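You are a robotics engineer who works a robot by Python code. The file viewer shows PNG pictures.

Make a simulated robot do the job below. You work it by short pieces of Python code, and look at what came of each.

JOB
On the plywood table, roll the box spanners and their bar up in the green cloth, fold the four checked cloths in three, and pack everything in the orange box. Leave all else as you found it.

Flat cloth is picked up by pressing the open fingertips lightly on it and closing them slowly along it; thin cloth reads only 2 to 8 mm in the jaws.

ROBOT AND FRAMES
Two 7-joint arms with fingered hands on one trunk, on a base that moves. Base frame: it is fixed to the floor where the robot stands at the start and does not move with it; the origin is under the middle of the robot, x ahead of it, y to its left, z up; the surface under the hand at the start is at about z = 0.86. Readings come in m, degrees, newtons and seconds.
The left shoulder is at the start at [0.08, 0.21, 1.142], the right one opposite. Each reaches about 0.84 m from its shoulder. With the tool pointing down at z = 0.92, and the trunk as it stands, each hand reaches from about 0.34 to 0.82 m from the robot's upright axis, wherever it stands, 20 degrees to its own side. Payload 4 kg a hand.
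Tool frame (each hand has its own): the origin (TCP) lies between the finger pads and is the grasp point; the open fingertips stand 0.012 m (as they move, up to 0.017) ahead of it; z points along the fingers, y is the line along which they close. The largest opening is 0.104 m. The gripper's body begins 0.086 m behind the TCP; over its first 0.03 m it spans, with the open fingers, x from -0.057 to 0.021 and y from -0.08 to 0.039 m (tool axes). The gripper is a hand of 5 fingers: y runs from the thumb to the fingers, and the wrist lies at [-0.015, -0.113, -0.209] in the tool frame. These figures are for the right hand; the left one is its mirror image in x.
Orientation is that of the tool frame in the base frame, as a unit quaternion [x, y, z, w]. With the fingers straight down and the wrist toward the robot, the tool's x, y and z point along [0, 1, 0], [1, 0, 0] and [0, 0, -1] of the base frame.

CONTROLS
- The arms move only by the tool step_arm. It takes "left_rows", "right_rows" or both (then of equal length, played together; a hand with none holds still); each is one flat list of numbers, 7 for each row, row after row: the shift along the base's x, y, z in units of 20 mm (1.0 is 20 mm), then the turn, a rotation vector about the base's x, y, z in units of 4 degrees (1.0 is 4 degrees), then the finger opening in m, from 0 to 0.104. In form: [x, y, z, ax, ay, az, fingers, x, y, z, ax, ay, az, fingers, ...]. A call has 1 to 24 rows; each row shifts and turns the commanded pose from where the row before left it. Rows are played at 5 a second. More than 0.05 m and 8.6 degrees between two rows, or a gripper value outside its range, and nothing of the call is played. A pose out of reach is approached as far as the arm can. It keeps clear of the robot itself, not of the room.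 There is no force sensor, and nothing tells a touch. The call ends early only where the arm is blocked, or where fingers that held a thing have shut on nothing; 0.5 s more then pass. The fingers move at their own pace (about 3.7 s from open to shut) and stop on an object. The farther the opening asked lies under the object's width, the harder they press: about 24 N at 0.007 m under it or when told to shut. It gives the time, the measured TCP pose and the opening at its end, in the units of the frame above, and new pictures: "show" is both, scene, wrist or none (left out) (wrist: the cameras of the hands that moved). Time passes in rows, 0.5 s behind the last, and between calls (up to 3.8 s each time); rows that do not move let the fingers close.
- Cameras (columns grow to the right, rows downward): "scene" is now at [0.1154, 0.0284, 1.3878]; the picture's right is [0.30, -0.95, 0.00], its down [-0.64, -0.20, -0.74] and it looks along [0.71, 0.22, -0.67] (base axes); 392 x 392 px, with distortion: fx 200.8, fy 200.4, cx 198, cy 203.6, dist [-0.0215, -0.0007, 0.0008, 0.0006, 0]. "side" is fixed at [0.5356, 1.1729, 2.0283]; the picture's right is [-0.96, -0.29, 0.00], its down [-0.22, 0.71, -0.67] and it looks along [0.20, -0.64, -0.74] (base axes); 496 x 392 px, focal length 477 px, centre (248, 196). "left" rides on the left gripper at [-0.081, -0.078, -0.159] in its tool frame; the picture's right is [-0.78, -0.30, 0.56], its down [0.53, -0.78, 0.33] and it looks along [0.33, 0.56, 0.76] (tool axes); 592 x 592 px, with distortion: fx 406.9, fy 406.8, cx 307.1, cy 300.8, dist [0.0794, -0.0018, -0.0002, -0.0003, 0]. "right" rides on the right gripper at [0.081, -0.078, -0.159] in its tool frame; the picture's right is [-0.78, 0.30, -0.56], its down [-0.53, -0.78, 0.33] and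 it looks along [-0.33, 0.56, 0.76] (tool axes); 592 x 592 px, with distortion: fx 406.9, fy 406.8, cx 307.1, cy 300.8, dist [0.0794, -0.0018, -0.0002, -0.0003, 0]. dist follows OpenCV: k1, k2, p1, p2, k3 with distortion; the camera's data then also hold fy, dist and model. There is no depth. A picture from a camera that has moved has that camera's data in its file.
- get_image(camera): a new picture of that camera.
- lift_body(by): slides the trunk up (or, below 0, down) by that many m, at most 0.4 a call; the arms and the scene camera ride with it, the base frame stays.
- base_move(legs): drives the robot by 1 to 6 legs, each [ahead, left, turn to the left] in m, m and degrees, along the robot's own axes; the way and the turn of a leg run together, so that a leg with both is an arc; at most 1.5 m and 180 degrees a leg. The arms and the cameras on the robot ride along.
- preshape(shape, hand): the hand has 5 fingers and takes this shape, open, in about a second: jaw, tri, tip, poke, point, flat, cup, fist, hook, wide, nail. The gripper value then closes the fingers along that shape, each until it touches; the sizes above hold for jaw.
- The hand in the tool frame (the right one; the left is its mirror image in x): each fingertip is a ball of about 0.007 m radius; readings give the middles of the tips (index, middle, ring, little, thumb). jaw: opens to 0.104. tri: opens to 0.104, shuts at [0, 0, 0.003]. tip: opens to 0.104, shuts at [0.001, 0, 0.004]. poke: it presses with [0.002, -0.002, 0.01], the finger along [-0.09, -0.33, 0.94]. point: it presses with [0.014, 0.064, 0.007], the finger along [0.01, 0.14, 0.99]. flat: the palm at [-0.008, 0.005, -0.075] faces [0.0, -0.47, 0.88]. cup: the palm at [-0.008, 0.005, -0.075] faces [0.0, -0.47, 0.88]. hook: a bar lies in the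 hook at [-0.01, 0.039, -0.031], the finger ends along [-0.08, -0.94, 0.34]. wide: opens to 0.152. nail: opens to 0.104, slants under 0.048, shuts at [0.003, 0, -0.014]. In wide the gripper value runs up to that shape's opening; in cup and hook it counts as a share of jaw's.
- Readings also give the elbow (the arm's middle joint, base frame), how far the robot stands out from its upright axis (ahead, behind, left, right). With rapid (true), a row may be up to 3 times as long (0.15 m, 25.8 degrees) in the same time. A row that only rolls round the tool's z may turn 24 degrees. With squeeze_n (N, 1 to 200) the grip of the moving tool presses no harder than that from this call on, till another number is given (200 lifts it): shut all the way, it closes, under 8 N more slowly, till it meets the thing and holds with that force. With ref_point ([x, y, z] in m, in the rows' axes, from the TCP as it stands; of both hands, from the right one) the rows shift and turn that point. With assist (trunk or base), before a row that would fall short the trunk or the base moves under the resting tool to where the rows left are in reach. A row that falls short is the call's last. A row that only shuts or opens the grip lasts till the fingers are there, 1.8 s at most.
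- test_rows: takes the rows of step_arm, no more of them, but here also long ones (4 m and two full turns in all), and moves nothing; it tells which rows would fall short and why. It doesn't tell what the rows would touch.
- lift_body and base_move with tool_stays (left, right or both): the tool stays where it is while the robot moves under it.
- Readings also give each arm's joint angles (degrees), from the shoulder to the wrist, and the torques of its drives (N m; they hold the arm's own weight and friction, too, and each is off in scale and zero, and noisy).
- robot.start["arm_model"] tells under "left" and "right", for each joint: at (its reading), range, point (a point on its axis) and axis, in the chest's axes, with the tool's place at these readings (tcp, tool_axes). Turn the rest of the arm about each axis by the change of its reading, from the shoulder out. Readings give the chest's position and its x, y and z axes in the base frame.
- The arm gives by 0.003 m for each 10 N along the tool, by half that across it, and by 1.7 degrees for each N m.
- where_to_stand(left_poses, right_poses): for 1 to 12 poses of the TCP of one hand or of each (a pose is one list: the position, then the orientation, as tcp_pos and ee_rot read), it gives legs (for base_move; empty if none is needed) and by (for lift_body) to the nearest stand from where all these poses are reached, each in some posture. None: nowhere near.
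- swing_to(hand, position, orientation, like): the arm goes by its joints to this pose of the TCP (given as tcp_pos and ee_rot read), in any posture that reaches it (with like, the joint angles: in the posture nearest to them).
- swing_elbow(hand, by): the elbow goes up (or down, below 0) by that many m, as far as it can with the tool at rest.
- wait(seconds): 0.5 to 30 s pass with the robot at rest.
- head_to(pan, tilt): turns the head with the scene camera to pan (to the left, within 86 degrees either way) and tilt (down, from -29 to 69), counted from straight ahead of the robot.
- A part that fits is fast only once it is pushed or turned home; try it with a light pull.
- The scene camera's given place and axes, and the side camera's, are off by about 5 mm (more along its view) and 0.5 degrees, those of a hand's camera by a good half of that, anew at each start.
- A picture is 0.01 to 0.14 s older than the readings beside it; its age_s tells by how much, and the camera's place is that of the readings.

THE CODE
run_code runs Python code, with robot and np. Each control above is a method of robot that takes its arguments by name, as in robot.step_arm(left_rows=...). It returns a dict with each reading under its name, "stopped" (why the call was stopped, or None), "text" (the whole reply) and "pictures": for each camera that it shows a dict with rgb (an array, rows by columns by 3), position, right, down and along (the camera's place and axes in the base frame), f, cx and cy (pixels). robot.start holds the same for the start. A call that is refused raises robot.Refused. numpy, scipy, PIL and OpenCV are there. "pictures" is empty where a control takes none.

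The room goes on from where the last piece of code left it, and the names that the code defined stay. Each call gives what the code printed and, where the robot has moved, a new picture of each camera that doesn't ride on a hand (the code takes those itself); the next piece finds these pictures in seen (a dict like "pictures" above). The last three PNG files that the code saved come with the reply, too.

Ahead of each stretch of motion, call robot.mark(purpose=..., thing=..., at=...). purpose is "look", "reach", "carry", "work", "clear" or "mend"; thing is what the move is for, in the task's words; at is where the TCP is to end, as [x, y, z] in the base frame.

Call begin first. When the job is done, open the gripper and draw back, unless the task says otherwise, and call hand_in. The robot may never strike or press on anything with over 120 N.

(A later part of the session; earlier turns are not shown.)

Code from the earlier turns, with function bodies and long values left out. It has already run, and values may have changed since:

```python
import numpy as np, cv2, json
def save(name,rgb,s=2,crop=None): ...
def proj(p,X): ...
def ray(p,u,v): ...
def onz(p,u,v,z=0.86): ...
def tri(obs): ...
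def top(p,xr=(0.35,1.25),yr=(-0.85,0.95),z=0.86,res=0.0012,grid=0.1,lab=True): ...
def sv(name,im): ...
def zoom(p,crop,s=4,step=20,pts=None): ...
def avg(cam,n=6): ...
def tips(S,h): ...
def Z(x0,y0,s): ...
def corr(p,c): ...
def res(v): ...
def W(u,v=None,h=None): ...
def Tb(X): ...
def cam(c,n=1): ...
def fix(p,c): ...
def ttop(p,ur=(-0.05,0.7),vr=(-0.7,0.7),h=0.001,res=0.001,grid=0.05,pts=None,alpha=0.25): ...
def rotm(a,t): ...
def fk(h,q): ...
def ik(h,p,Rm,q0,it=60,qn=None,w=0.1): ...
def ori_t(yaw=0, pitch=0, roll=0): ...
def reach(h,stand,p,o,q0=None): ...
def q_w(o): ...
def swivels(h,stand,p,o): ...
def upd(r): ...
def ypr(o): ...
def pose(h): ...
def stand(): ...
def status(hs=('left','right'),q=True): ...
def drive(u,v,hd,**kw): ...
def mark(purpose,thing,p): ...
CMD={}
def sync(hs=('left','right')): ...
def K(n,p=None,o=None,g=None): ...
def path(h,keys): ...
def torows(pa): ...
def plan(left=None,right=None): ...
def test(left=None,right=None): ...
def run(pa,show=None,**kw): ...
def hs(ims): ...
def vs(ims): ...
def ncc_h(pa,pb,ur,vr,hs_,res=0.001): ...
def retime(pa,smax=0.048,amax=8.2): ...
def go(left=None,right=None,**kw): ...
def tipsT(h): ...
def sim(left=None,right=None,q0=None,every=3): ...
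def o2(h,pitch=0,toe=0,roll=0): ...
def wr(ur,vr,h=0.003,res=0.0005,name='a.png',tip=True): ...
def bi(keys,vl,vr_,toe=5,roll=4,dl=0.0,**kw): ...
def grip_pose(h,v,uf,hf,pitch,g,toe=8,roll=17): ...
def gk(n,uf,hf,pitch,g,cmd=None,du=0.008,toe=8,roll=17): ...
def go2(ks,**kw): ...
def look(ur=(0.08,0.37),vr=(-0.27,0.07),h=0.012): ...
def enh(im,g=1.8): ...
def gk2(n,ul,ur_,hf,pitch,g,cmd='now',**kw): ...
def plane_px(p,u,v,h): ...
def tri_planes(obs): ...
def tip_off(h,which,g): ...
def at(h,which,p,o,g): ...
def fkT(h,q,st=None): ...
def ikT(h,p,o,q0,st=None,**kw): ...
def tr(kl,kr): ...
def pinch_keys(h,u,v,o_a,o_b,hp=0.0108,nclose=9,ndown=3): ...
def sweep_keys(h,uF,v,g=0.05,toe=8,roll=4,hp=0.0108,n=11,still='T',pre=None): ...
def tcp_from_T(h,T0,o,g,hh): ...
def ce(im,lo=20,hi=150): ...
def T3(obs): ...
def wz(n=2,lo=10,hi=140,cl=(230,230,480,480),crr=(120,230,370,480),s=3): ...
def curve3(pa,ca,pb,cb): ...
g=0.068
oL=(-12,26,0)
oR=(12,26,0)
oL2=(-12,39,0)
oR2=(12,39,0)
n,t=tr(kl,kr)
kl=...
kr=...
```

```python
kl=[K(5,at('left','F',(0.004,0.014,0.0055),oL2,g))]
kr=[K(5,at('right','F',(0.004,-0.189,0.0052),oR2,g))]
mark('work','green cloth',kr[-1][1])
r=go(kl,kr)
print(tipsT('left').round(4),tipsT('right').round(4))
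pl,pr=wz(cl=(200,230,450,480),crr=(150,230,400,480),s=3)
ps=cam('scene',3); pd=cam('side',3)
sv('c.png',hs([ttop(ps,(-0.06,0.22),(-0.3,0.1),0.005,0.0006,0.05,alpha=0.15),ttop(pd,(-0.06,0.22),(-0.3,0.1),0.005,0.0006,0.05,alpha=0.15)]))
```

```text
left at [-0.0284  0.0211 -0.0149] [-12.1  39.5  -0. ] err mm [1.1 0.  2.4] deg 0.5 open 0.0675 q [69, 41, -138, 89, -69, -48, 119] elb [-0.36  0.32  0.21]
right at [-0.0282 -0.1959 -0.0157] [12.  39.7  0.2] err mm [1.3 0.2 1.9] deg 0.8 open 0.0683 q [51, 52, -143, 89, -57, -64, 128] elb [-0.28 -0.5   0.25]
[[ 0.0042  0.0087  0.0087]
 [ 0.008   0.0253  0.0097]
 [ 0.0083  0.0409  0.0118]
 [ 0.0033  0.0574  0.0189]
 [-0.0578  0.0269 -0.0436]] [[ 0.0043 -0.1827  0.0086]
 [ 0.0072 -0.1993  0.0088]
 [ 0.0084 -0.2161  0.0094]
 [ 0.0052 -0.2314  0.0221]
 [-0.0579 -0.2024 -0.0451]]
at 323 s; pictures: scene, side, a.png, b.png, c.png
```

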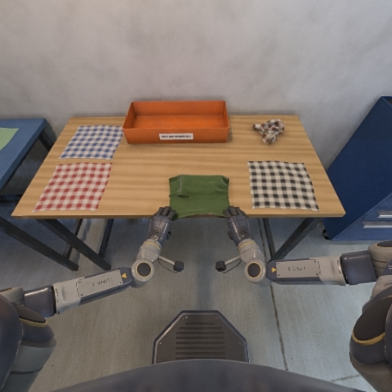

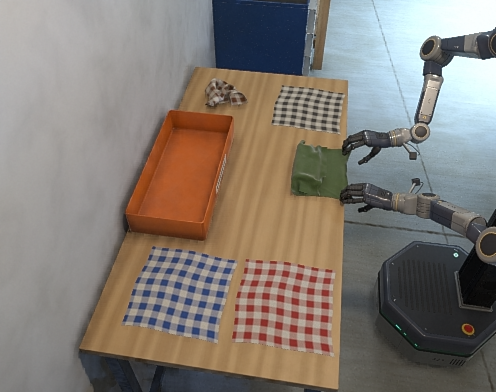

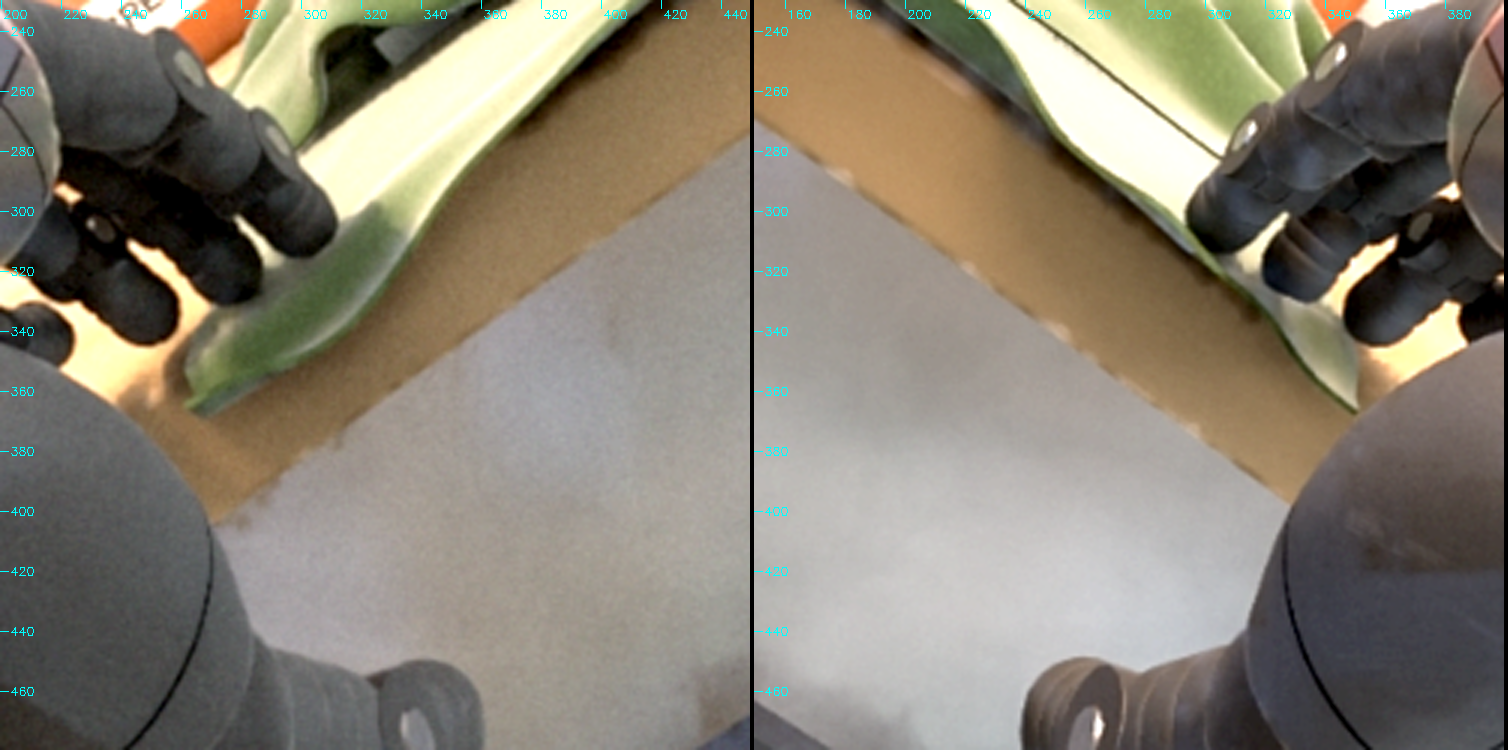

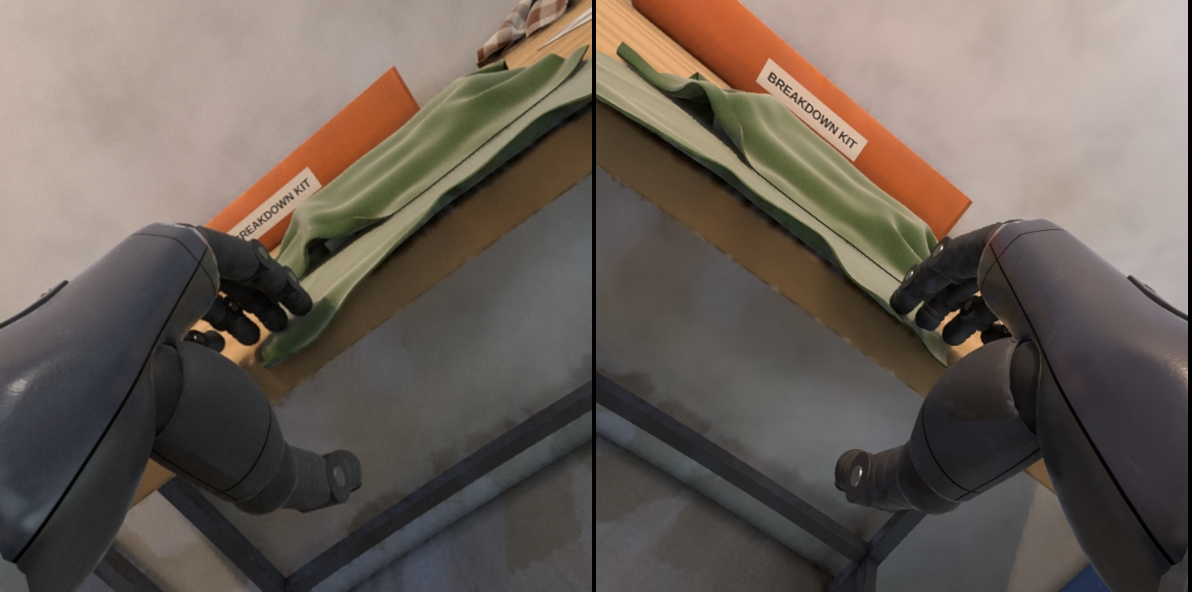

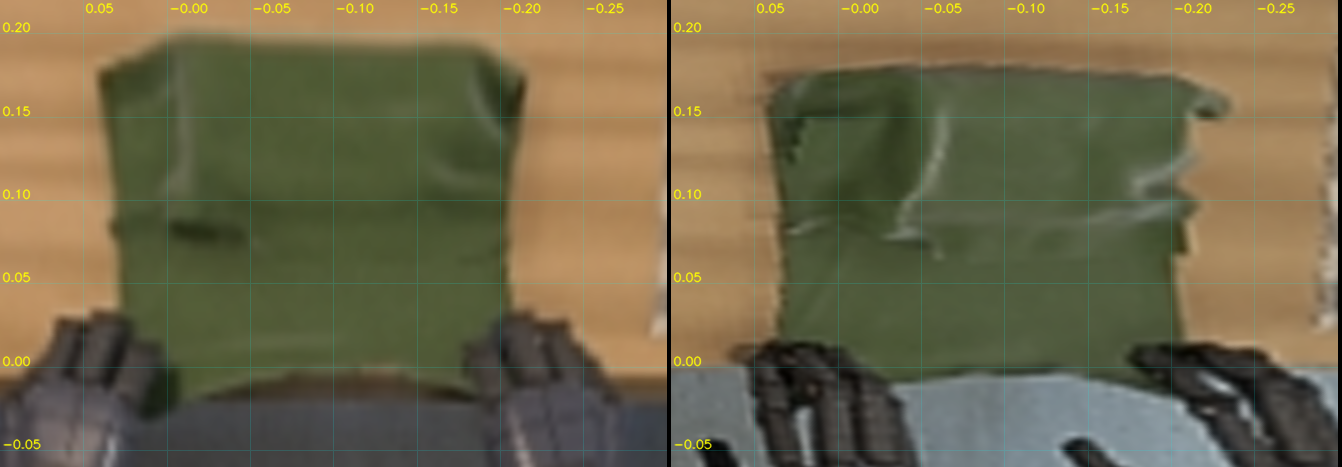

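```python
g2=0.016
kl=[K(1,None,None,0.062),K(10,at('left','F',(0.003,0.014,0.0062),oL2,g2),None,(g2,))]
kr=[K(1,None,None,0.062),K(10,at('right','F',(0.003,-0.189,0.0060),oR2,g2),None,(g2,))]
mark('reach','green cloth',kr[-1][1])
r=go(kl,kr,squeeze_n=8)
print(tipsT('left').round(4),tipsT('right').round(4))
pl,pr=wz(cl=(200,230,450,480),crr=(150,230,400,480),s=3)
```

```text
left at [-0.0097  0.0171  0.0003] [-12.1  39.1  -0.1] err mm [1.1 0.1 0.6] deg 0.2 open 0.021 q [66, 42, -133, 91, -64, -46, 114] elb [-0.36  0.32  0.21]
right at [-0.0104 -0.1923  0.0001] [12.  39.3  0.2] err mm [ 0.4 -0.3  0.6] deg 0.4 open 0.0267 q [50, 54, -140, 91, -54, -61, 126] elb [-0.27 -0.5   0.26]
[[ 0.0051  0.0077  0.0085]
 [ 0.0108  0.0243  0.0097]
 [ 0.0073  0.042   0.009 ]
 [ 0.0042  0.057   0.0194]
 [-0.0202  0.0193 -0.0124]] [[ 0.005  -0.182   0.0078]
 [ 0.0182 -0.197   0.0162]
 [ 0.008  -0.2168  0.0112]
 [ 0.006  -0.2334  0.0213]
 [-0.0203 -0.1934 -0.012 ]]
at 327 s; pictures: scene, side, a.png, b.png
```

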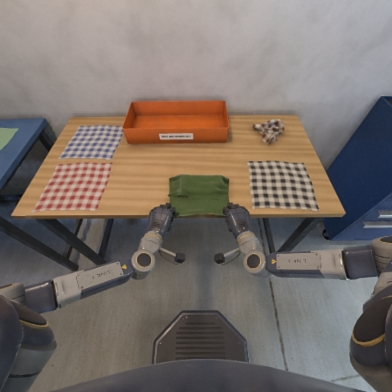

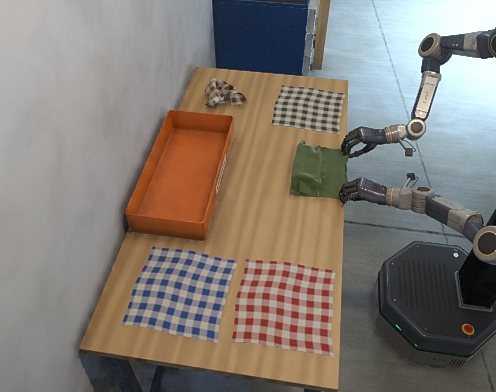

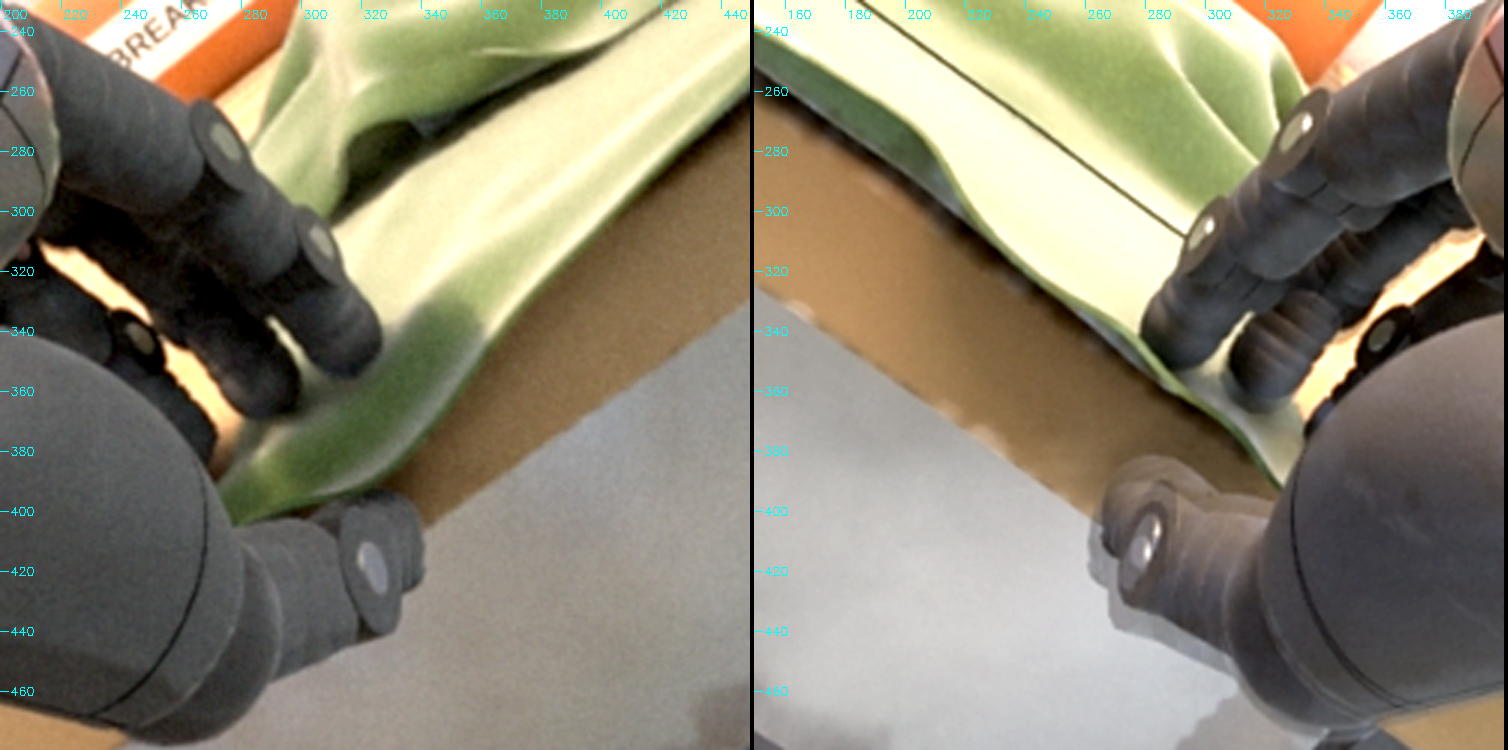

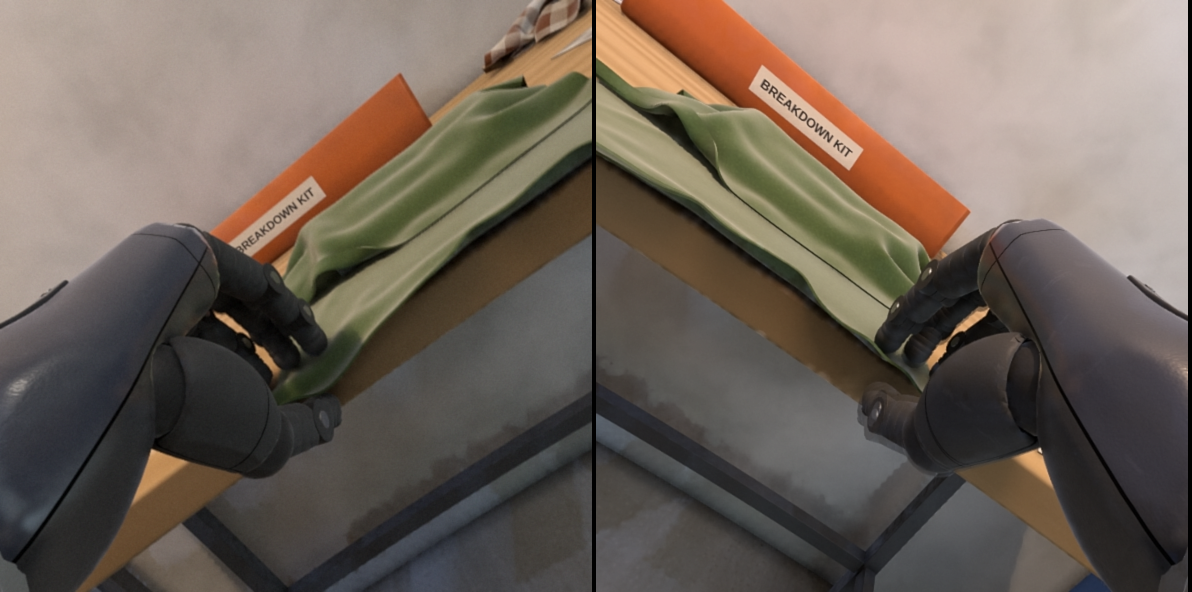

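```python
kl=[K(1,None,None,0.016),K(4,(-0.008,0.0165,0.0125),None,(0.0,)),K(4)]
kr=[K(1,None,None,0.016),K(4,(-0.007,-0.192,0.0135),None,(0.0,)),K(4)]
r=go(kl,kr,squeeze_n=12)
print(tipsT('left').round(4),tipsT('right').round(4))
pl,pr=wz(n=1,cl=(200,230,450,480),crr=(150,230,400,480),s=3)
```

```text
left at [-0.0075  0.0161  0.0118] [-12.1  39.1   0.1] err mm [ 0.5 -0.4 -0.7] deg 0.1 open 0.0047 q [66, 42, -132, 93, -62, -45, 111] elb [-0.36  0.32  0.21]
right at [-0.0069 -0.1921  0.0132] [12.  39.2  0.3] err mm [ 0.1 -0.1 -0.3] deg 0.4 open 0.0 q [50, 55, -138, 93, -52, -61, 124] elb [-0.27 -0.5   0.27]
[[ 0.001   0.0082  0.0148]
 [ 0.0029  0.0254  0.0158]
 [ 0.0028  0.0418  0.0158]
 [-0.0004  0.0579  0.0245]
 [-0.0087  0.0166  0.0093]] [[-0.0046 -0.1888  0.0106]
 [ 0.0003 -0.2027  0.01  ]
 [-0.0016 -0.2193  0.0126]
 [-0.0037 -0.2356  0.0236]
 [-0.008  -0.1956  0.006 ]]
at 331 s; pictures: scene, side, a.png, b.png
```

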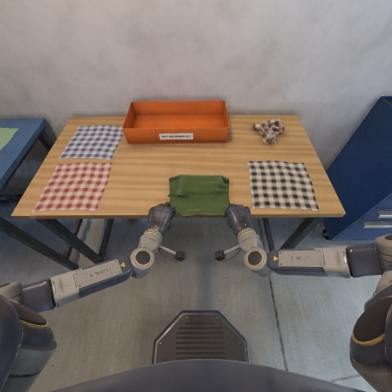

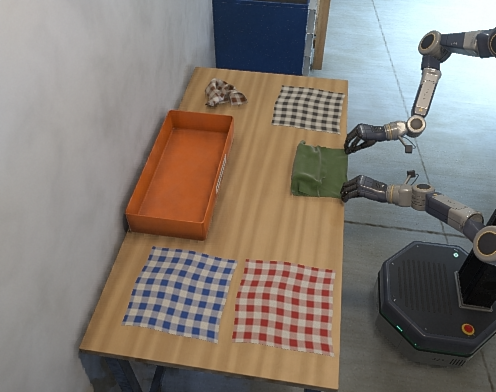

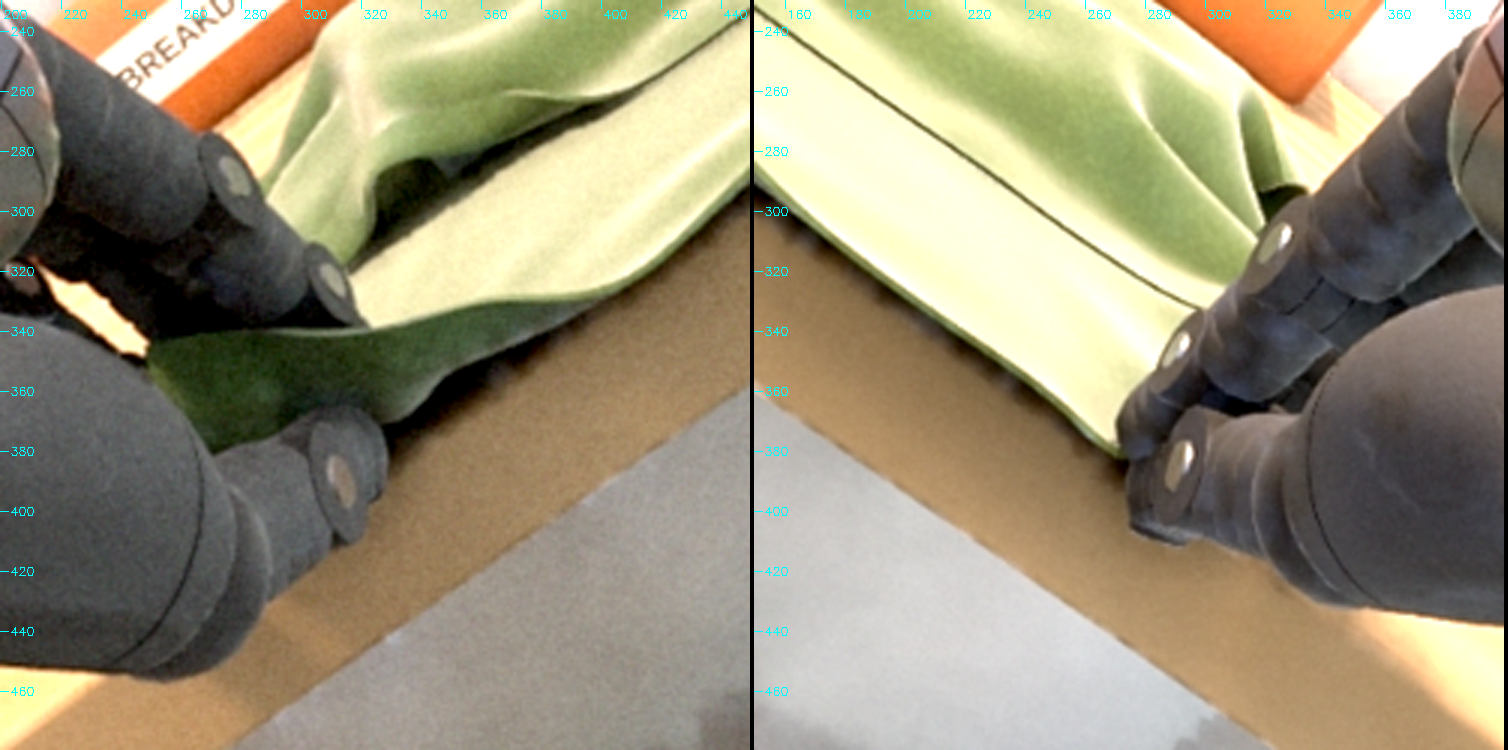

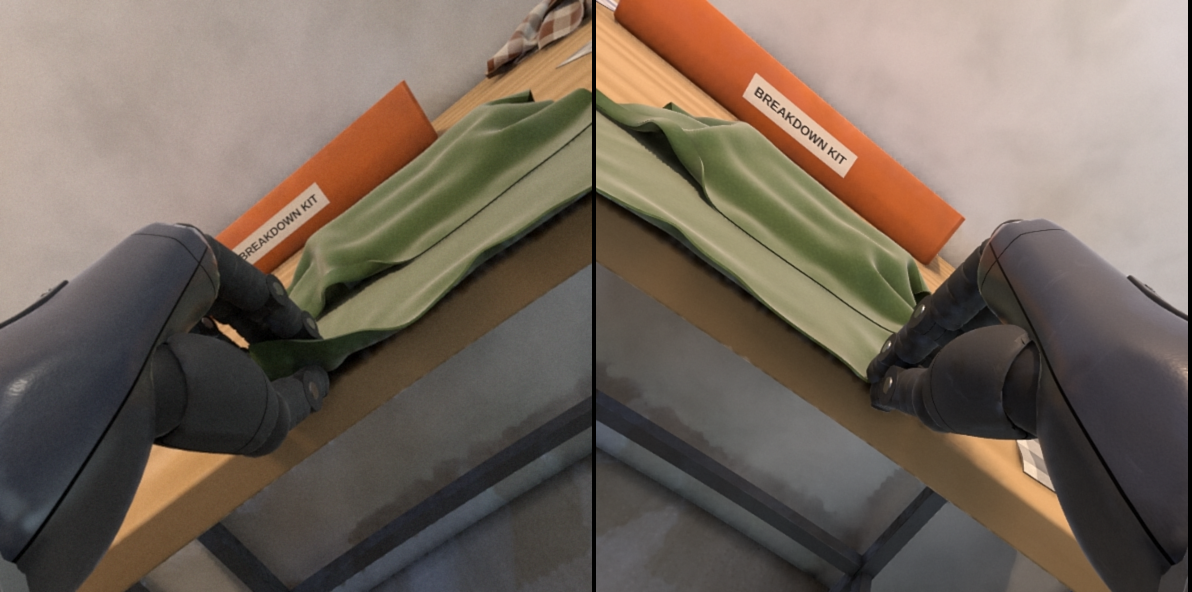

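```python
kl=[K(3,(-0.002,0.0165,0.032))]
kr=[K(3,(-0.003,-0.192,0.030))]
mark('work','green cloth',(-0.003,-0.192,0.03))
r=go(kl,kr,squeeze_n=14)
pl,pr=wz(n=1,cl=(200,230,450,480),crr=(150,270,400,520),s=3)
```

```text
left at [-0.0013  0.0162  0.0311] [-12.1  39.   -0. ] err mm [ 0.7 -0.3 -0.9] deg 0.1 open 0.0043 q [66, 44, -130, 96, -57, -45, 107] elb [-0.35  0.33  0.22]
right at [-0.0027 -0.1922  0.0299] [12.  39.2  0.1] err mm [ 0.3 -0.2 -0.1] deg 0.2 open 0.0 q [50, 58, -137, 96, -49, -61, 122] elb [-0.27 -0.51  0.28]
at 332 s; pictures: scene, side, a.png, b.png
```

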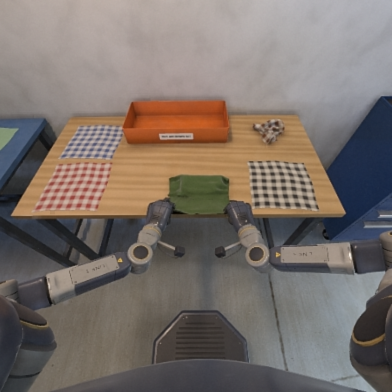

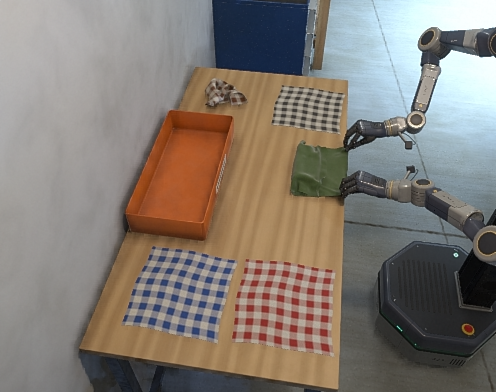

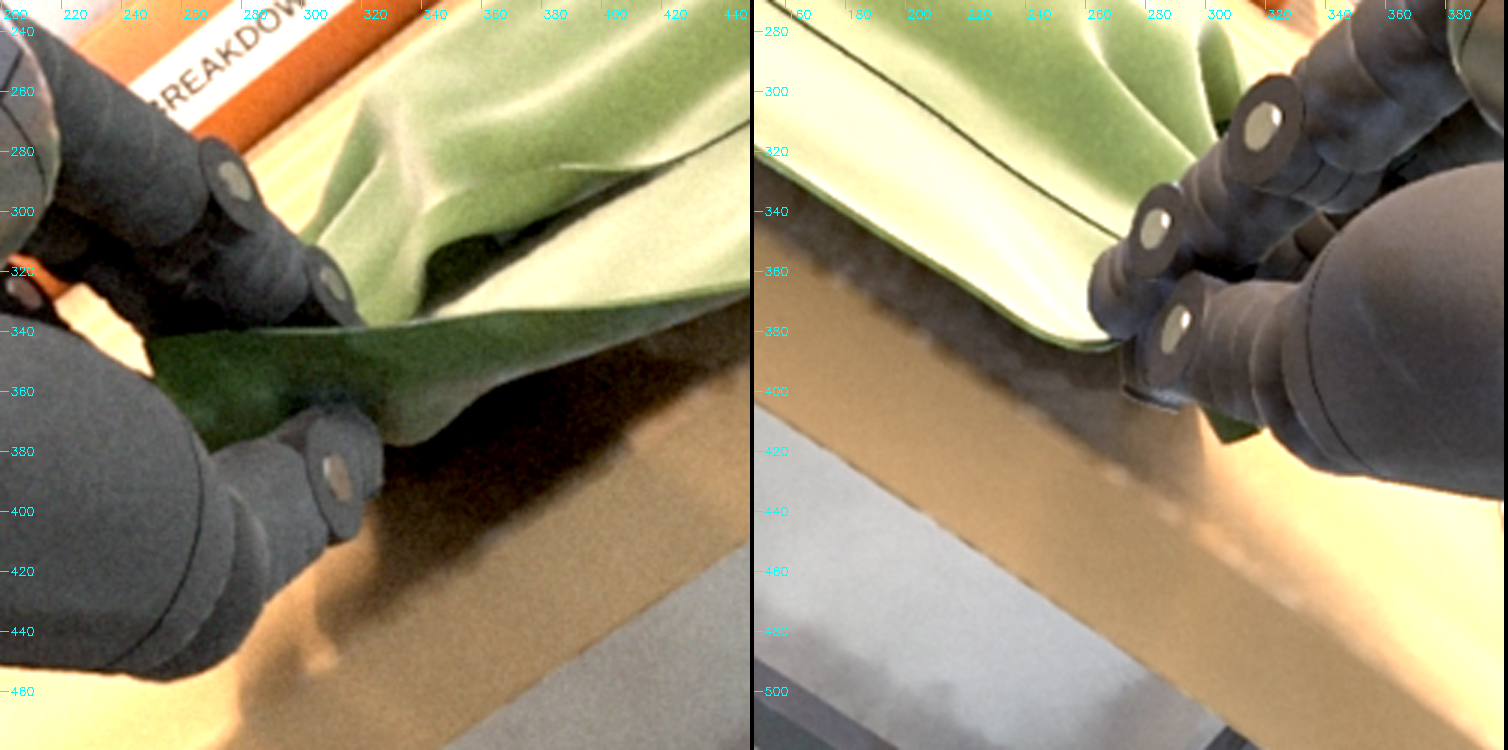

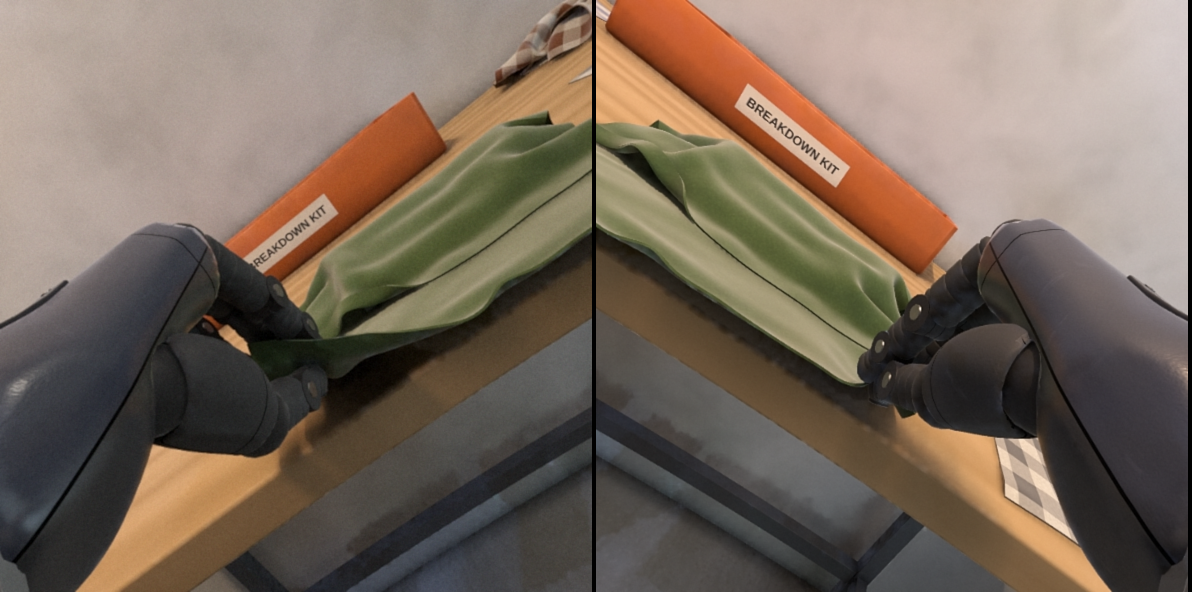

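```python
kl=[K(4,(-0.014,0.017,0.028))]
kr=[K(4,(-0.020,-0.193,0.026))]
mark('work','green cloth',(-0.02,-0.193,0.026))
r=go(kl,kr,squeeze_n=14)
pl,pr=wz(n=1,cl=(200,230,450,480),crr=(150,270,400,520),s=3)
ps=cam('scene',3); pd=cam('side',3)
sv('c.png',hs([ttop(ps,(-0.06,0.22),(-0.3,0.1),0.005,0.0006,0.05,alpha=0.15),ttop(pd,(-0.06,0.22),(-0.3,0.1),0.005,0.0006,0.05,alpha=0.15)]))
```

```text
left at [-0.0131  0.0166  0.0277] [-12.1  39.1  -0.1] err mm [ 0.9 -0.4 -0.3] deg 0.2 open 0.0043 q [68, 44, -133, 97, -59, -46, 108] elb [-0.36  0.33  0.22]
right at [-0.0196 -0.193   0.0256] [11.9 39.2  0.3] err mm [ 0.4 -0.  -0.4] deg 0.3 open 0.0 q [51, 56, -140, 97, -51, -63, 122] elb [-0.27 -0.51  0.27]
at 333 s; pictures: scene, side, a.png, b.png, c.png
```

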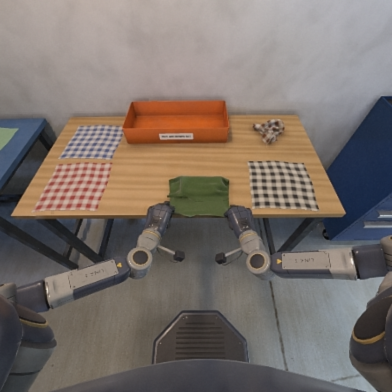

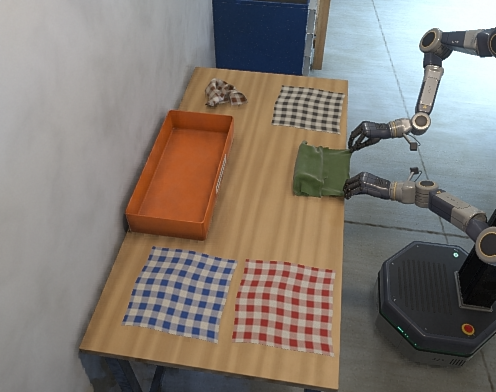

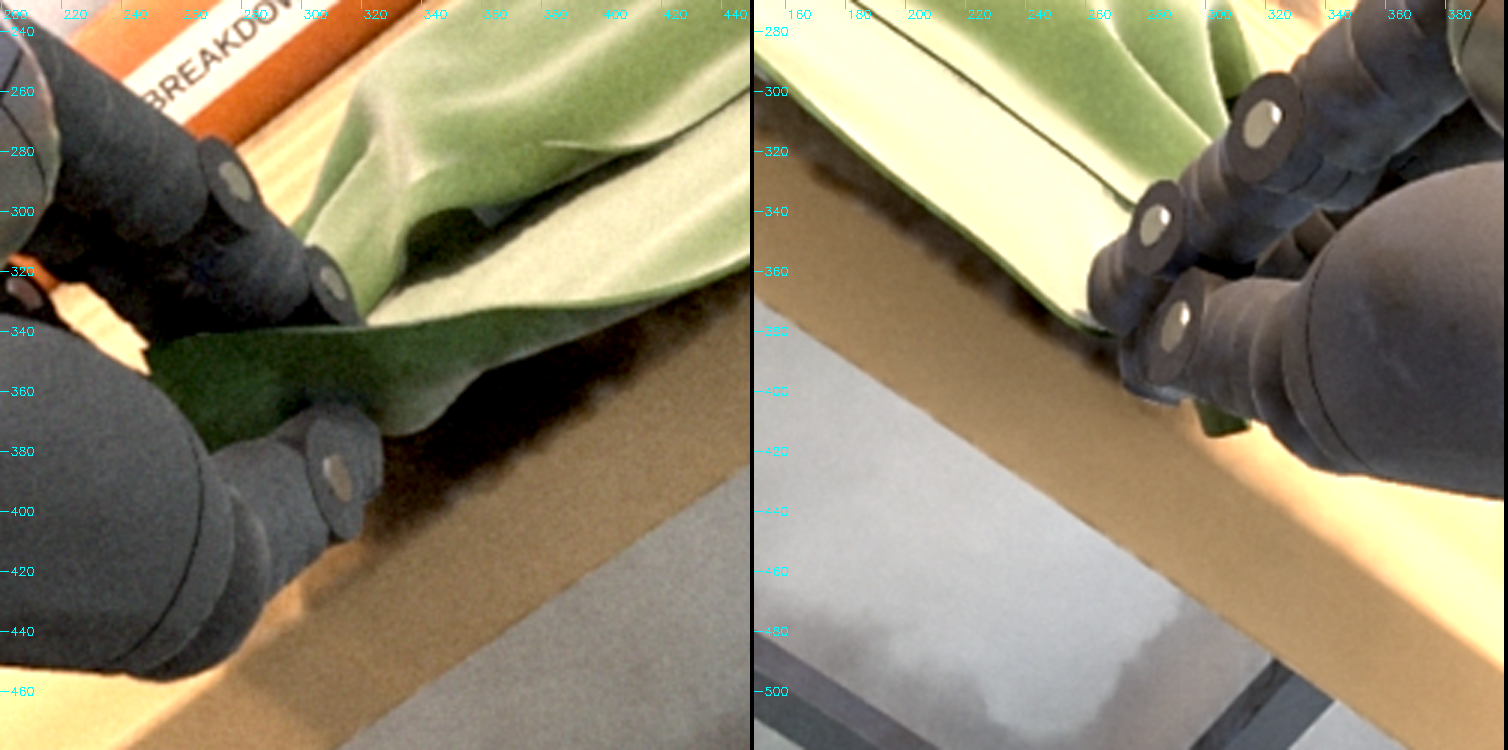

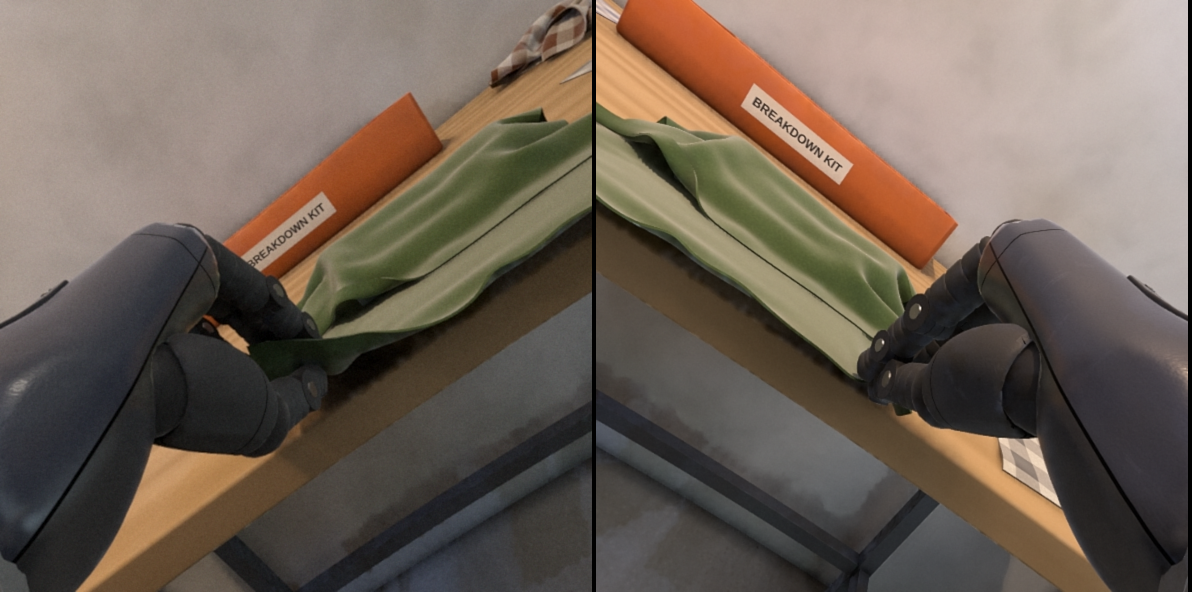

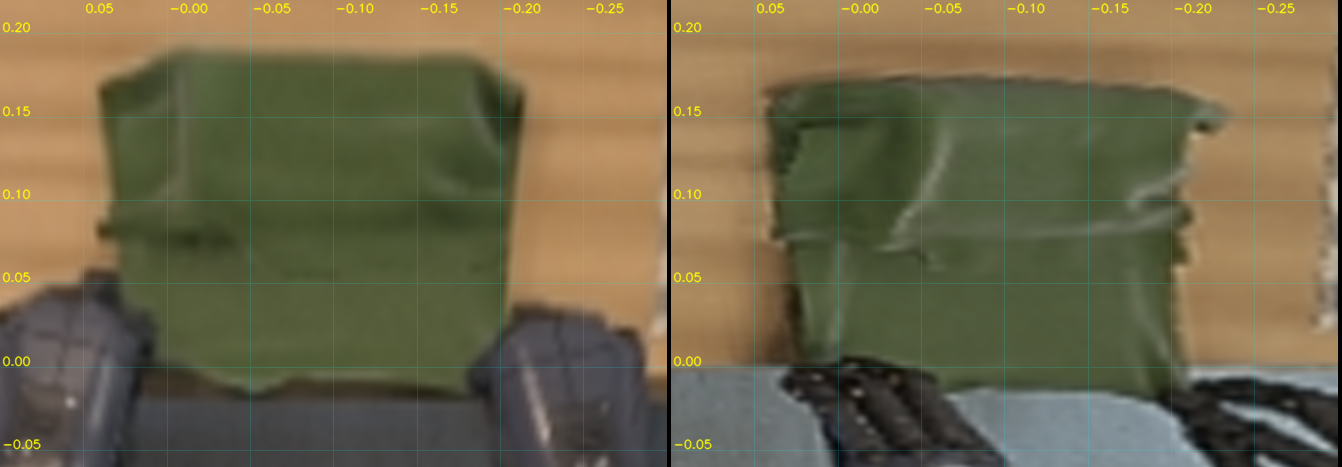

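```python
oL=(-10,16,-2); oR=(10,16,2)
kl=[K(4,(0.018,0.018,0.085),'X'),K(4,(0.078,0.019,0.117),'X'),K(4,(0.108,0.019,0.143),oL)]
kr=[K(4,(0.012,-0.193,0.084),'X'),K(4,(0.075,-0.193,0.119),'X'),K(4,(0.106,-0.193,0.147),oR)]
n,t=tr(kl,kr); print(n,t)
mark('work','green cloth',kr[-1][1])
r=go(kl,kr,squeeze_n=16)
pl,pr,ps,pd=look((-0.02,0.30),(-0.30,0.1),0.012)
```

```text
12 every row is in reach
left at [0.1088 0.0189 0.1423] [-10.1  16.1  -2.2] err mm [ 0.8 -0.1 -0.7] deg 0.3 open 0.0027 q [38, 80, -104, 91, 29, -44, 73] elb [-0.21  0.32  0.38]
right at [ 0.1067 -0.1931  0.1462] [ 9.7 16.3  2.1] err mm [ 0.7 -0.1 -0.8] deg 0.4 open 0.0 q [33, 95, -118, 92, 28, -39, 94] elb [-0.18 -0.48  0.46]
at 336 s; pictures: scene, side, a.png, b.png
```

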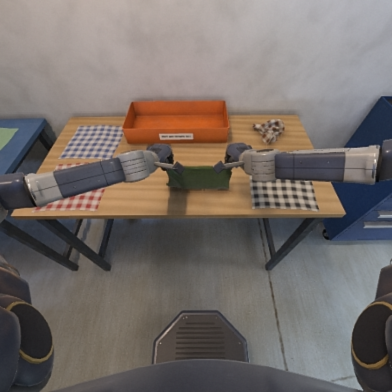

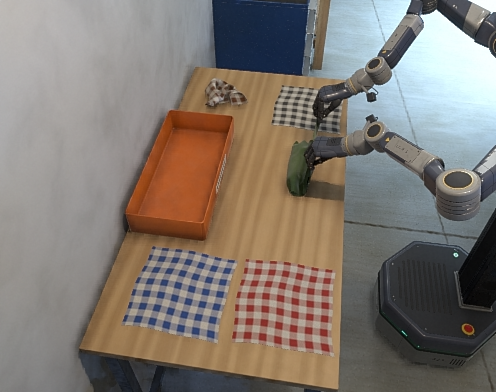

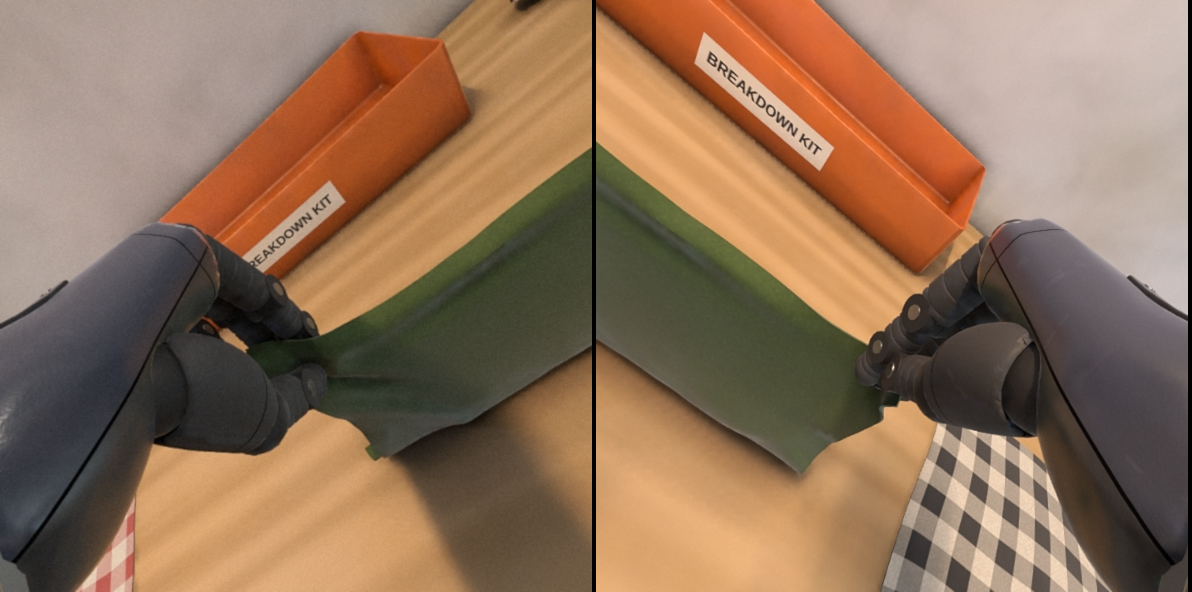

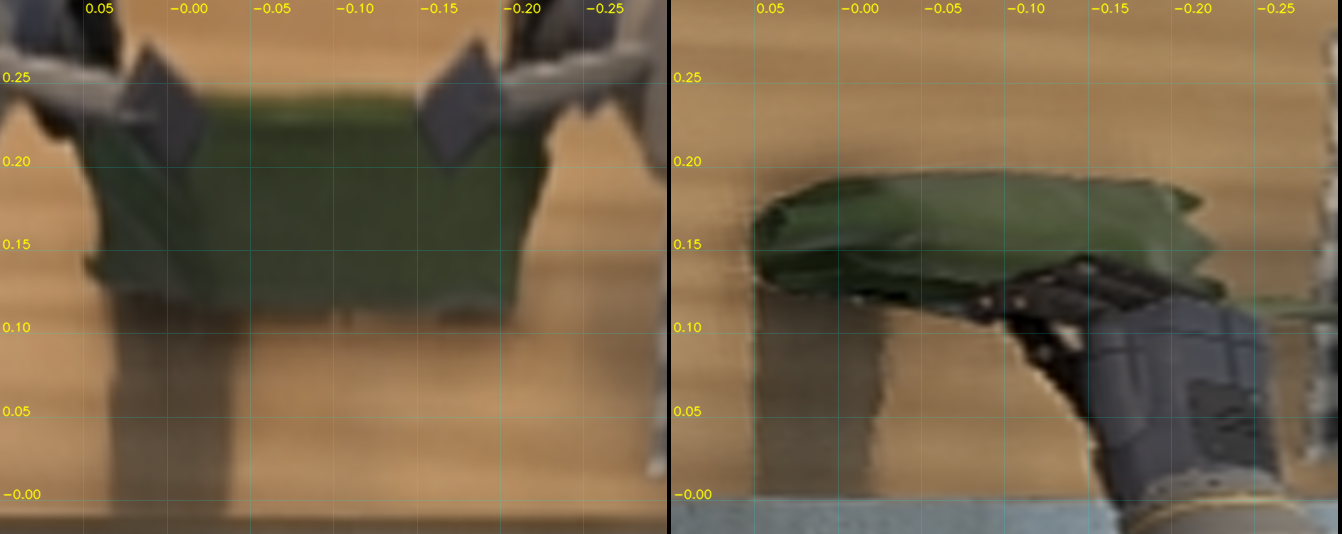

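```python
def sidezoom(p3,w=45,hh=40,s=10,n=6,name='a.png',hi=170):
    pd=cam('side',n); c=proj(pd,W(np.array(p3))).astype(int); d=dict(pd); d['rgb']=ce(pd['rgb'],10,hi)
    im=zoom(d,(c[0]-w,c[1]-hh,c[0]+w,c[1]+hh),s,0); sv(name,im); return pd
pd=sidezoom((0.15,-0.08,0.04))
```

```text
at 336 s; pictures: a.png
```

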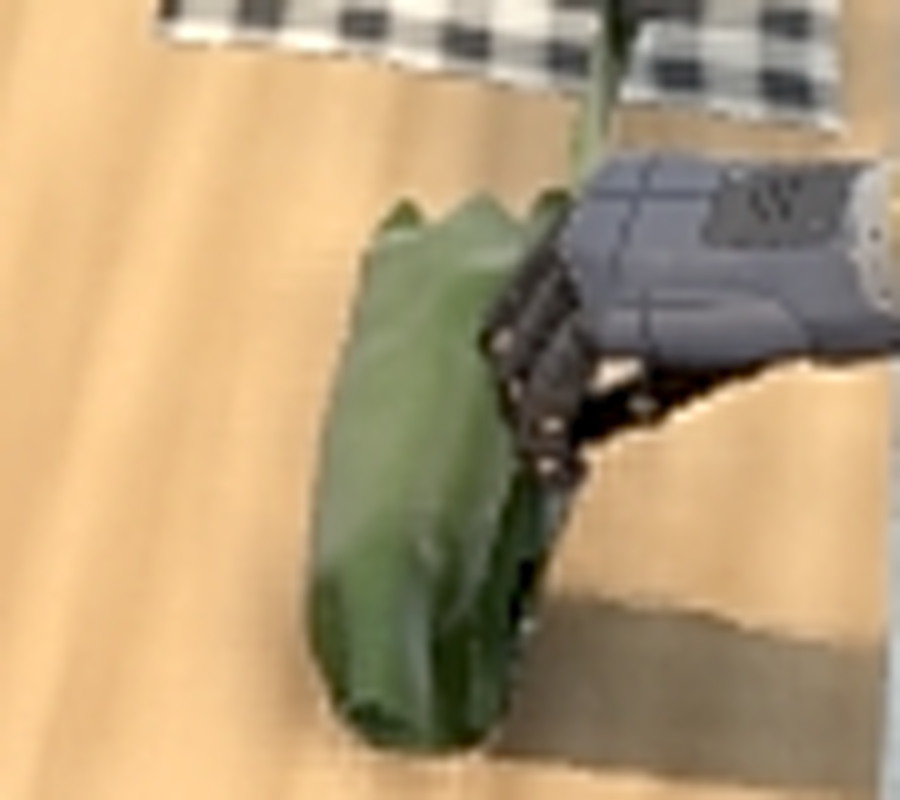

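```python
kl=[K(6,(0.141,0.019,0.175),oL)]
kr=[K(6,(0.141,-0.193,0.181),oR)]
n,t=tr(kl,kr); print(n,t)
mark('work','green cloth',kr[-1][1])
r=go(kl,kr,squeeze_n=16)
pl,pr,ps,pd=look((-0.02,0.30),(-0.30,0.1),0.012)
pd=sidezoom((0.18,-0.08,0.04),name='c.png')
```

```text
6 every row is in reach
left at [0.1417 0.0193 0.1741] [-10.1  16.1  -2.2] err mm [ 0.7  0.3 -0.9] deg 0.3 open 0.0027 q [35, 85, -101, 85, 38, -42, 67] elb [-0.19  0.31  0.4 ]
right at [ 0.1416 -0.1932  0.1803] [ 9.8 16.3  2.1] err mm [ 0.6 -0.2 -0.7] deg 0.3 open 0.0 q [30, 100, -118, 86, 40, -34, 87] elb [-0.18 -0.46  0.49]
at 339 s; pictures: scene, side, a.png, b.png, c.png
```

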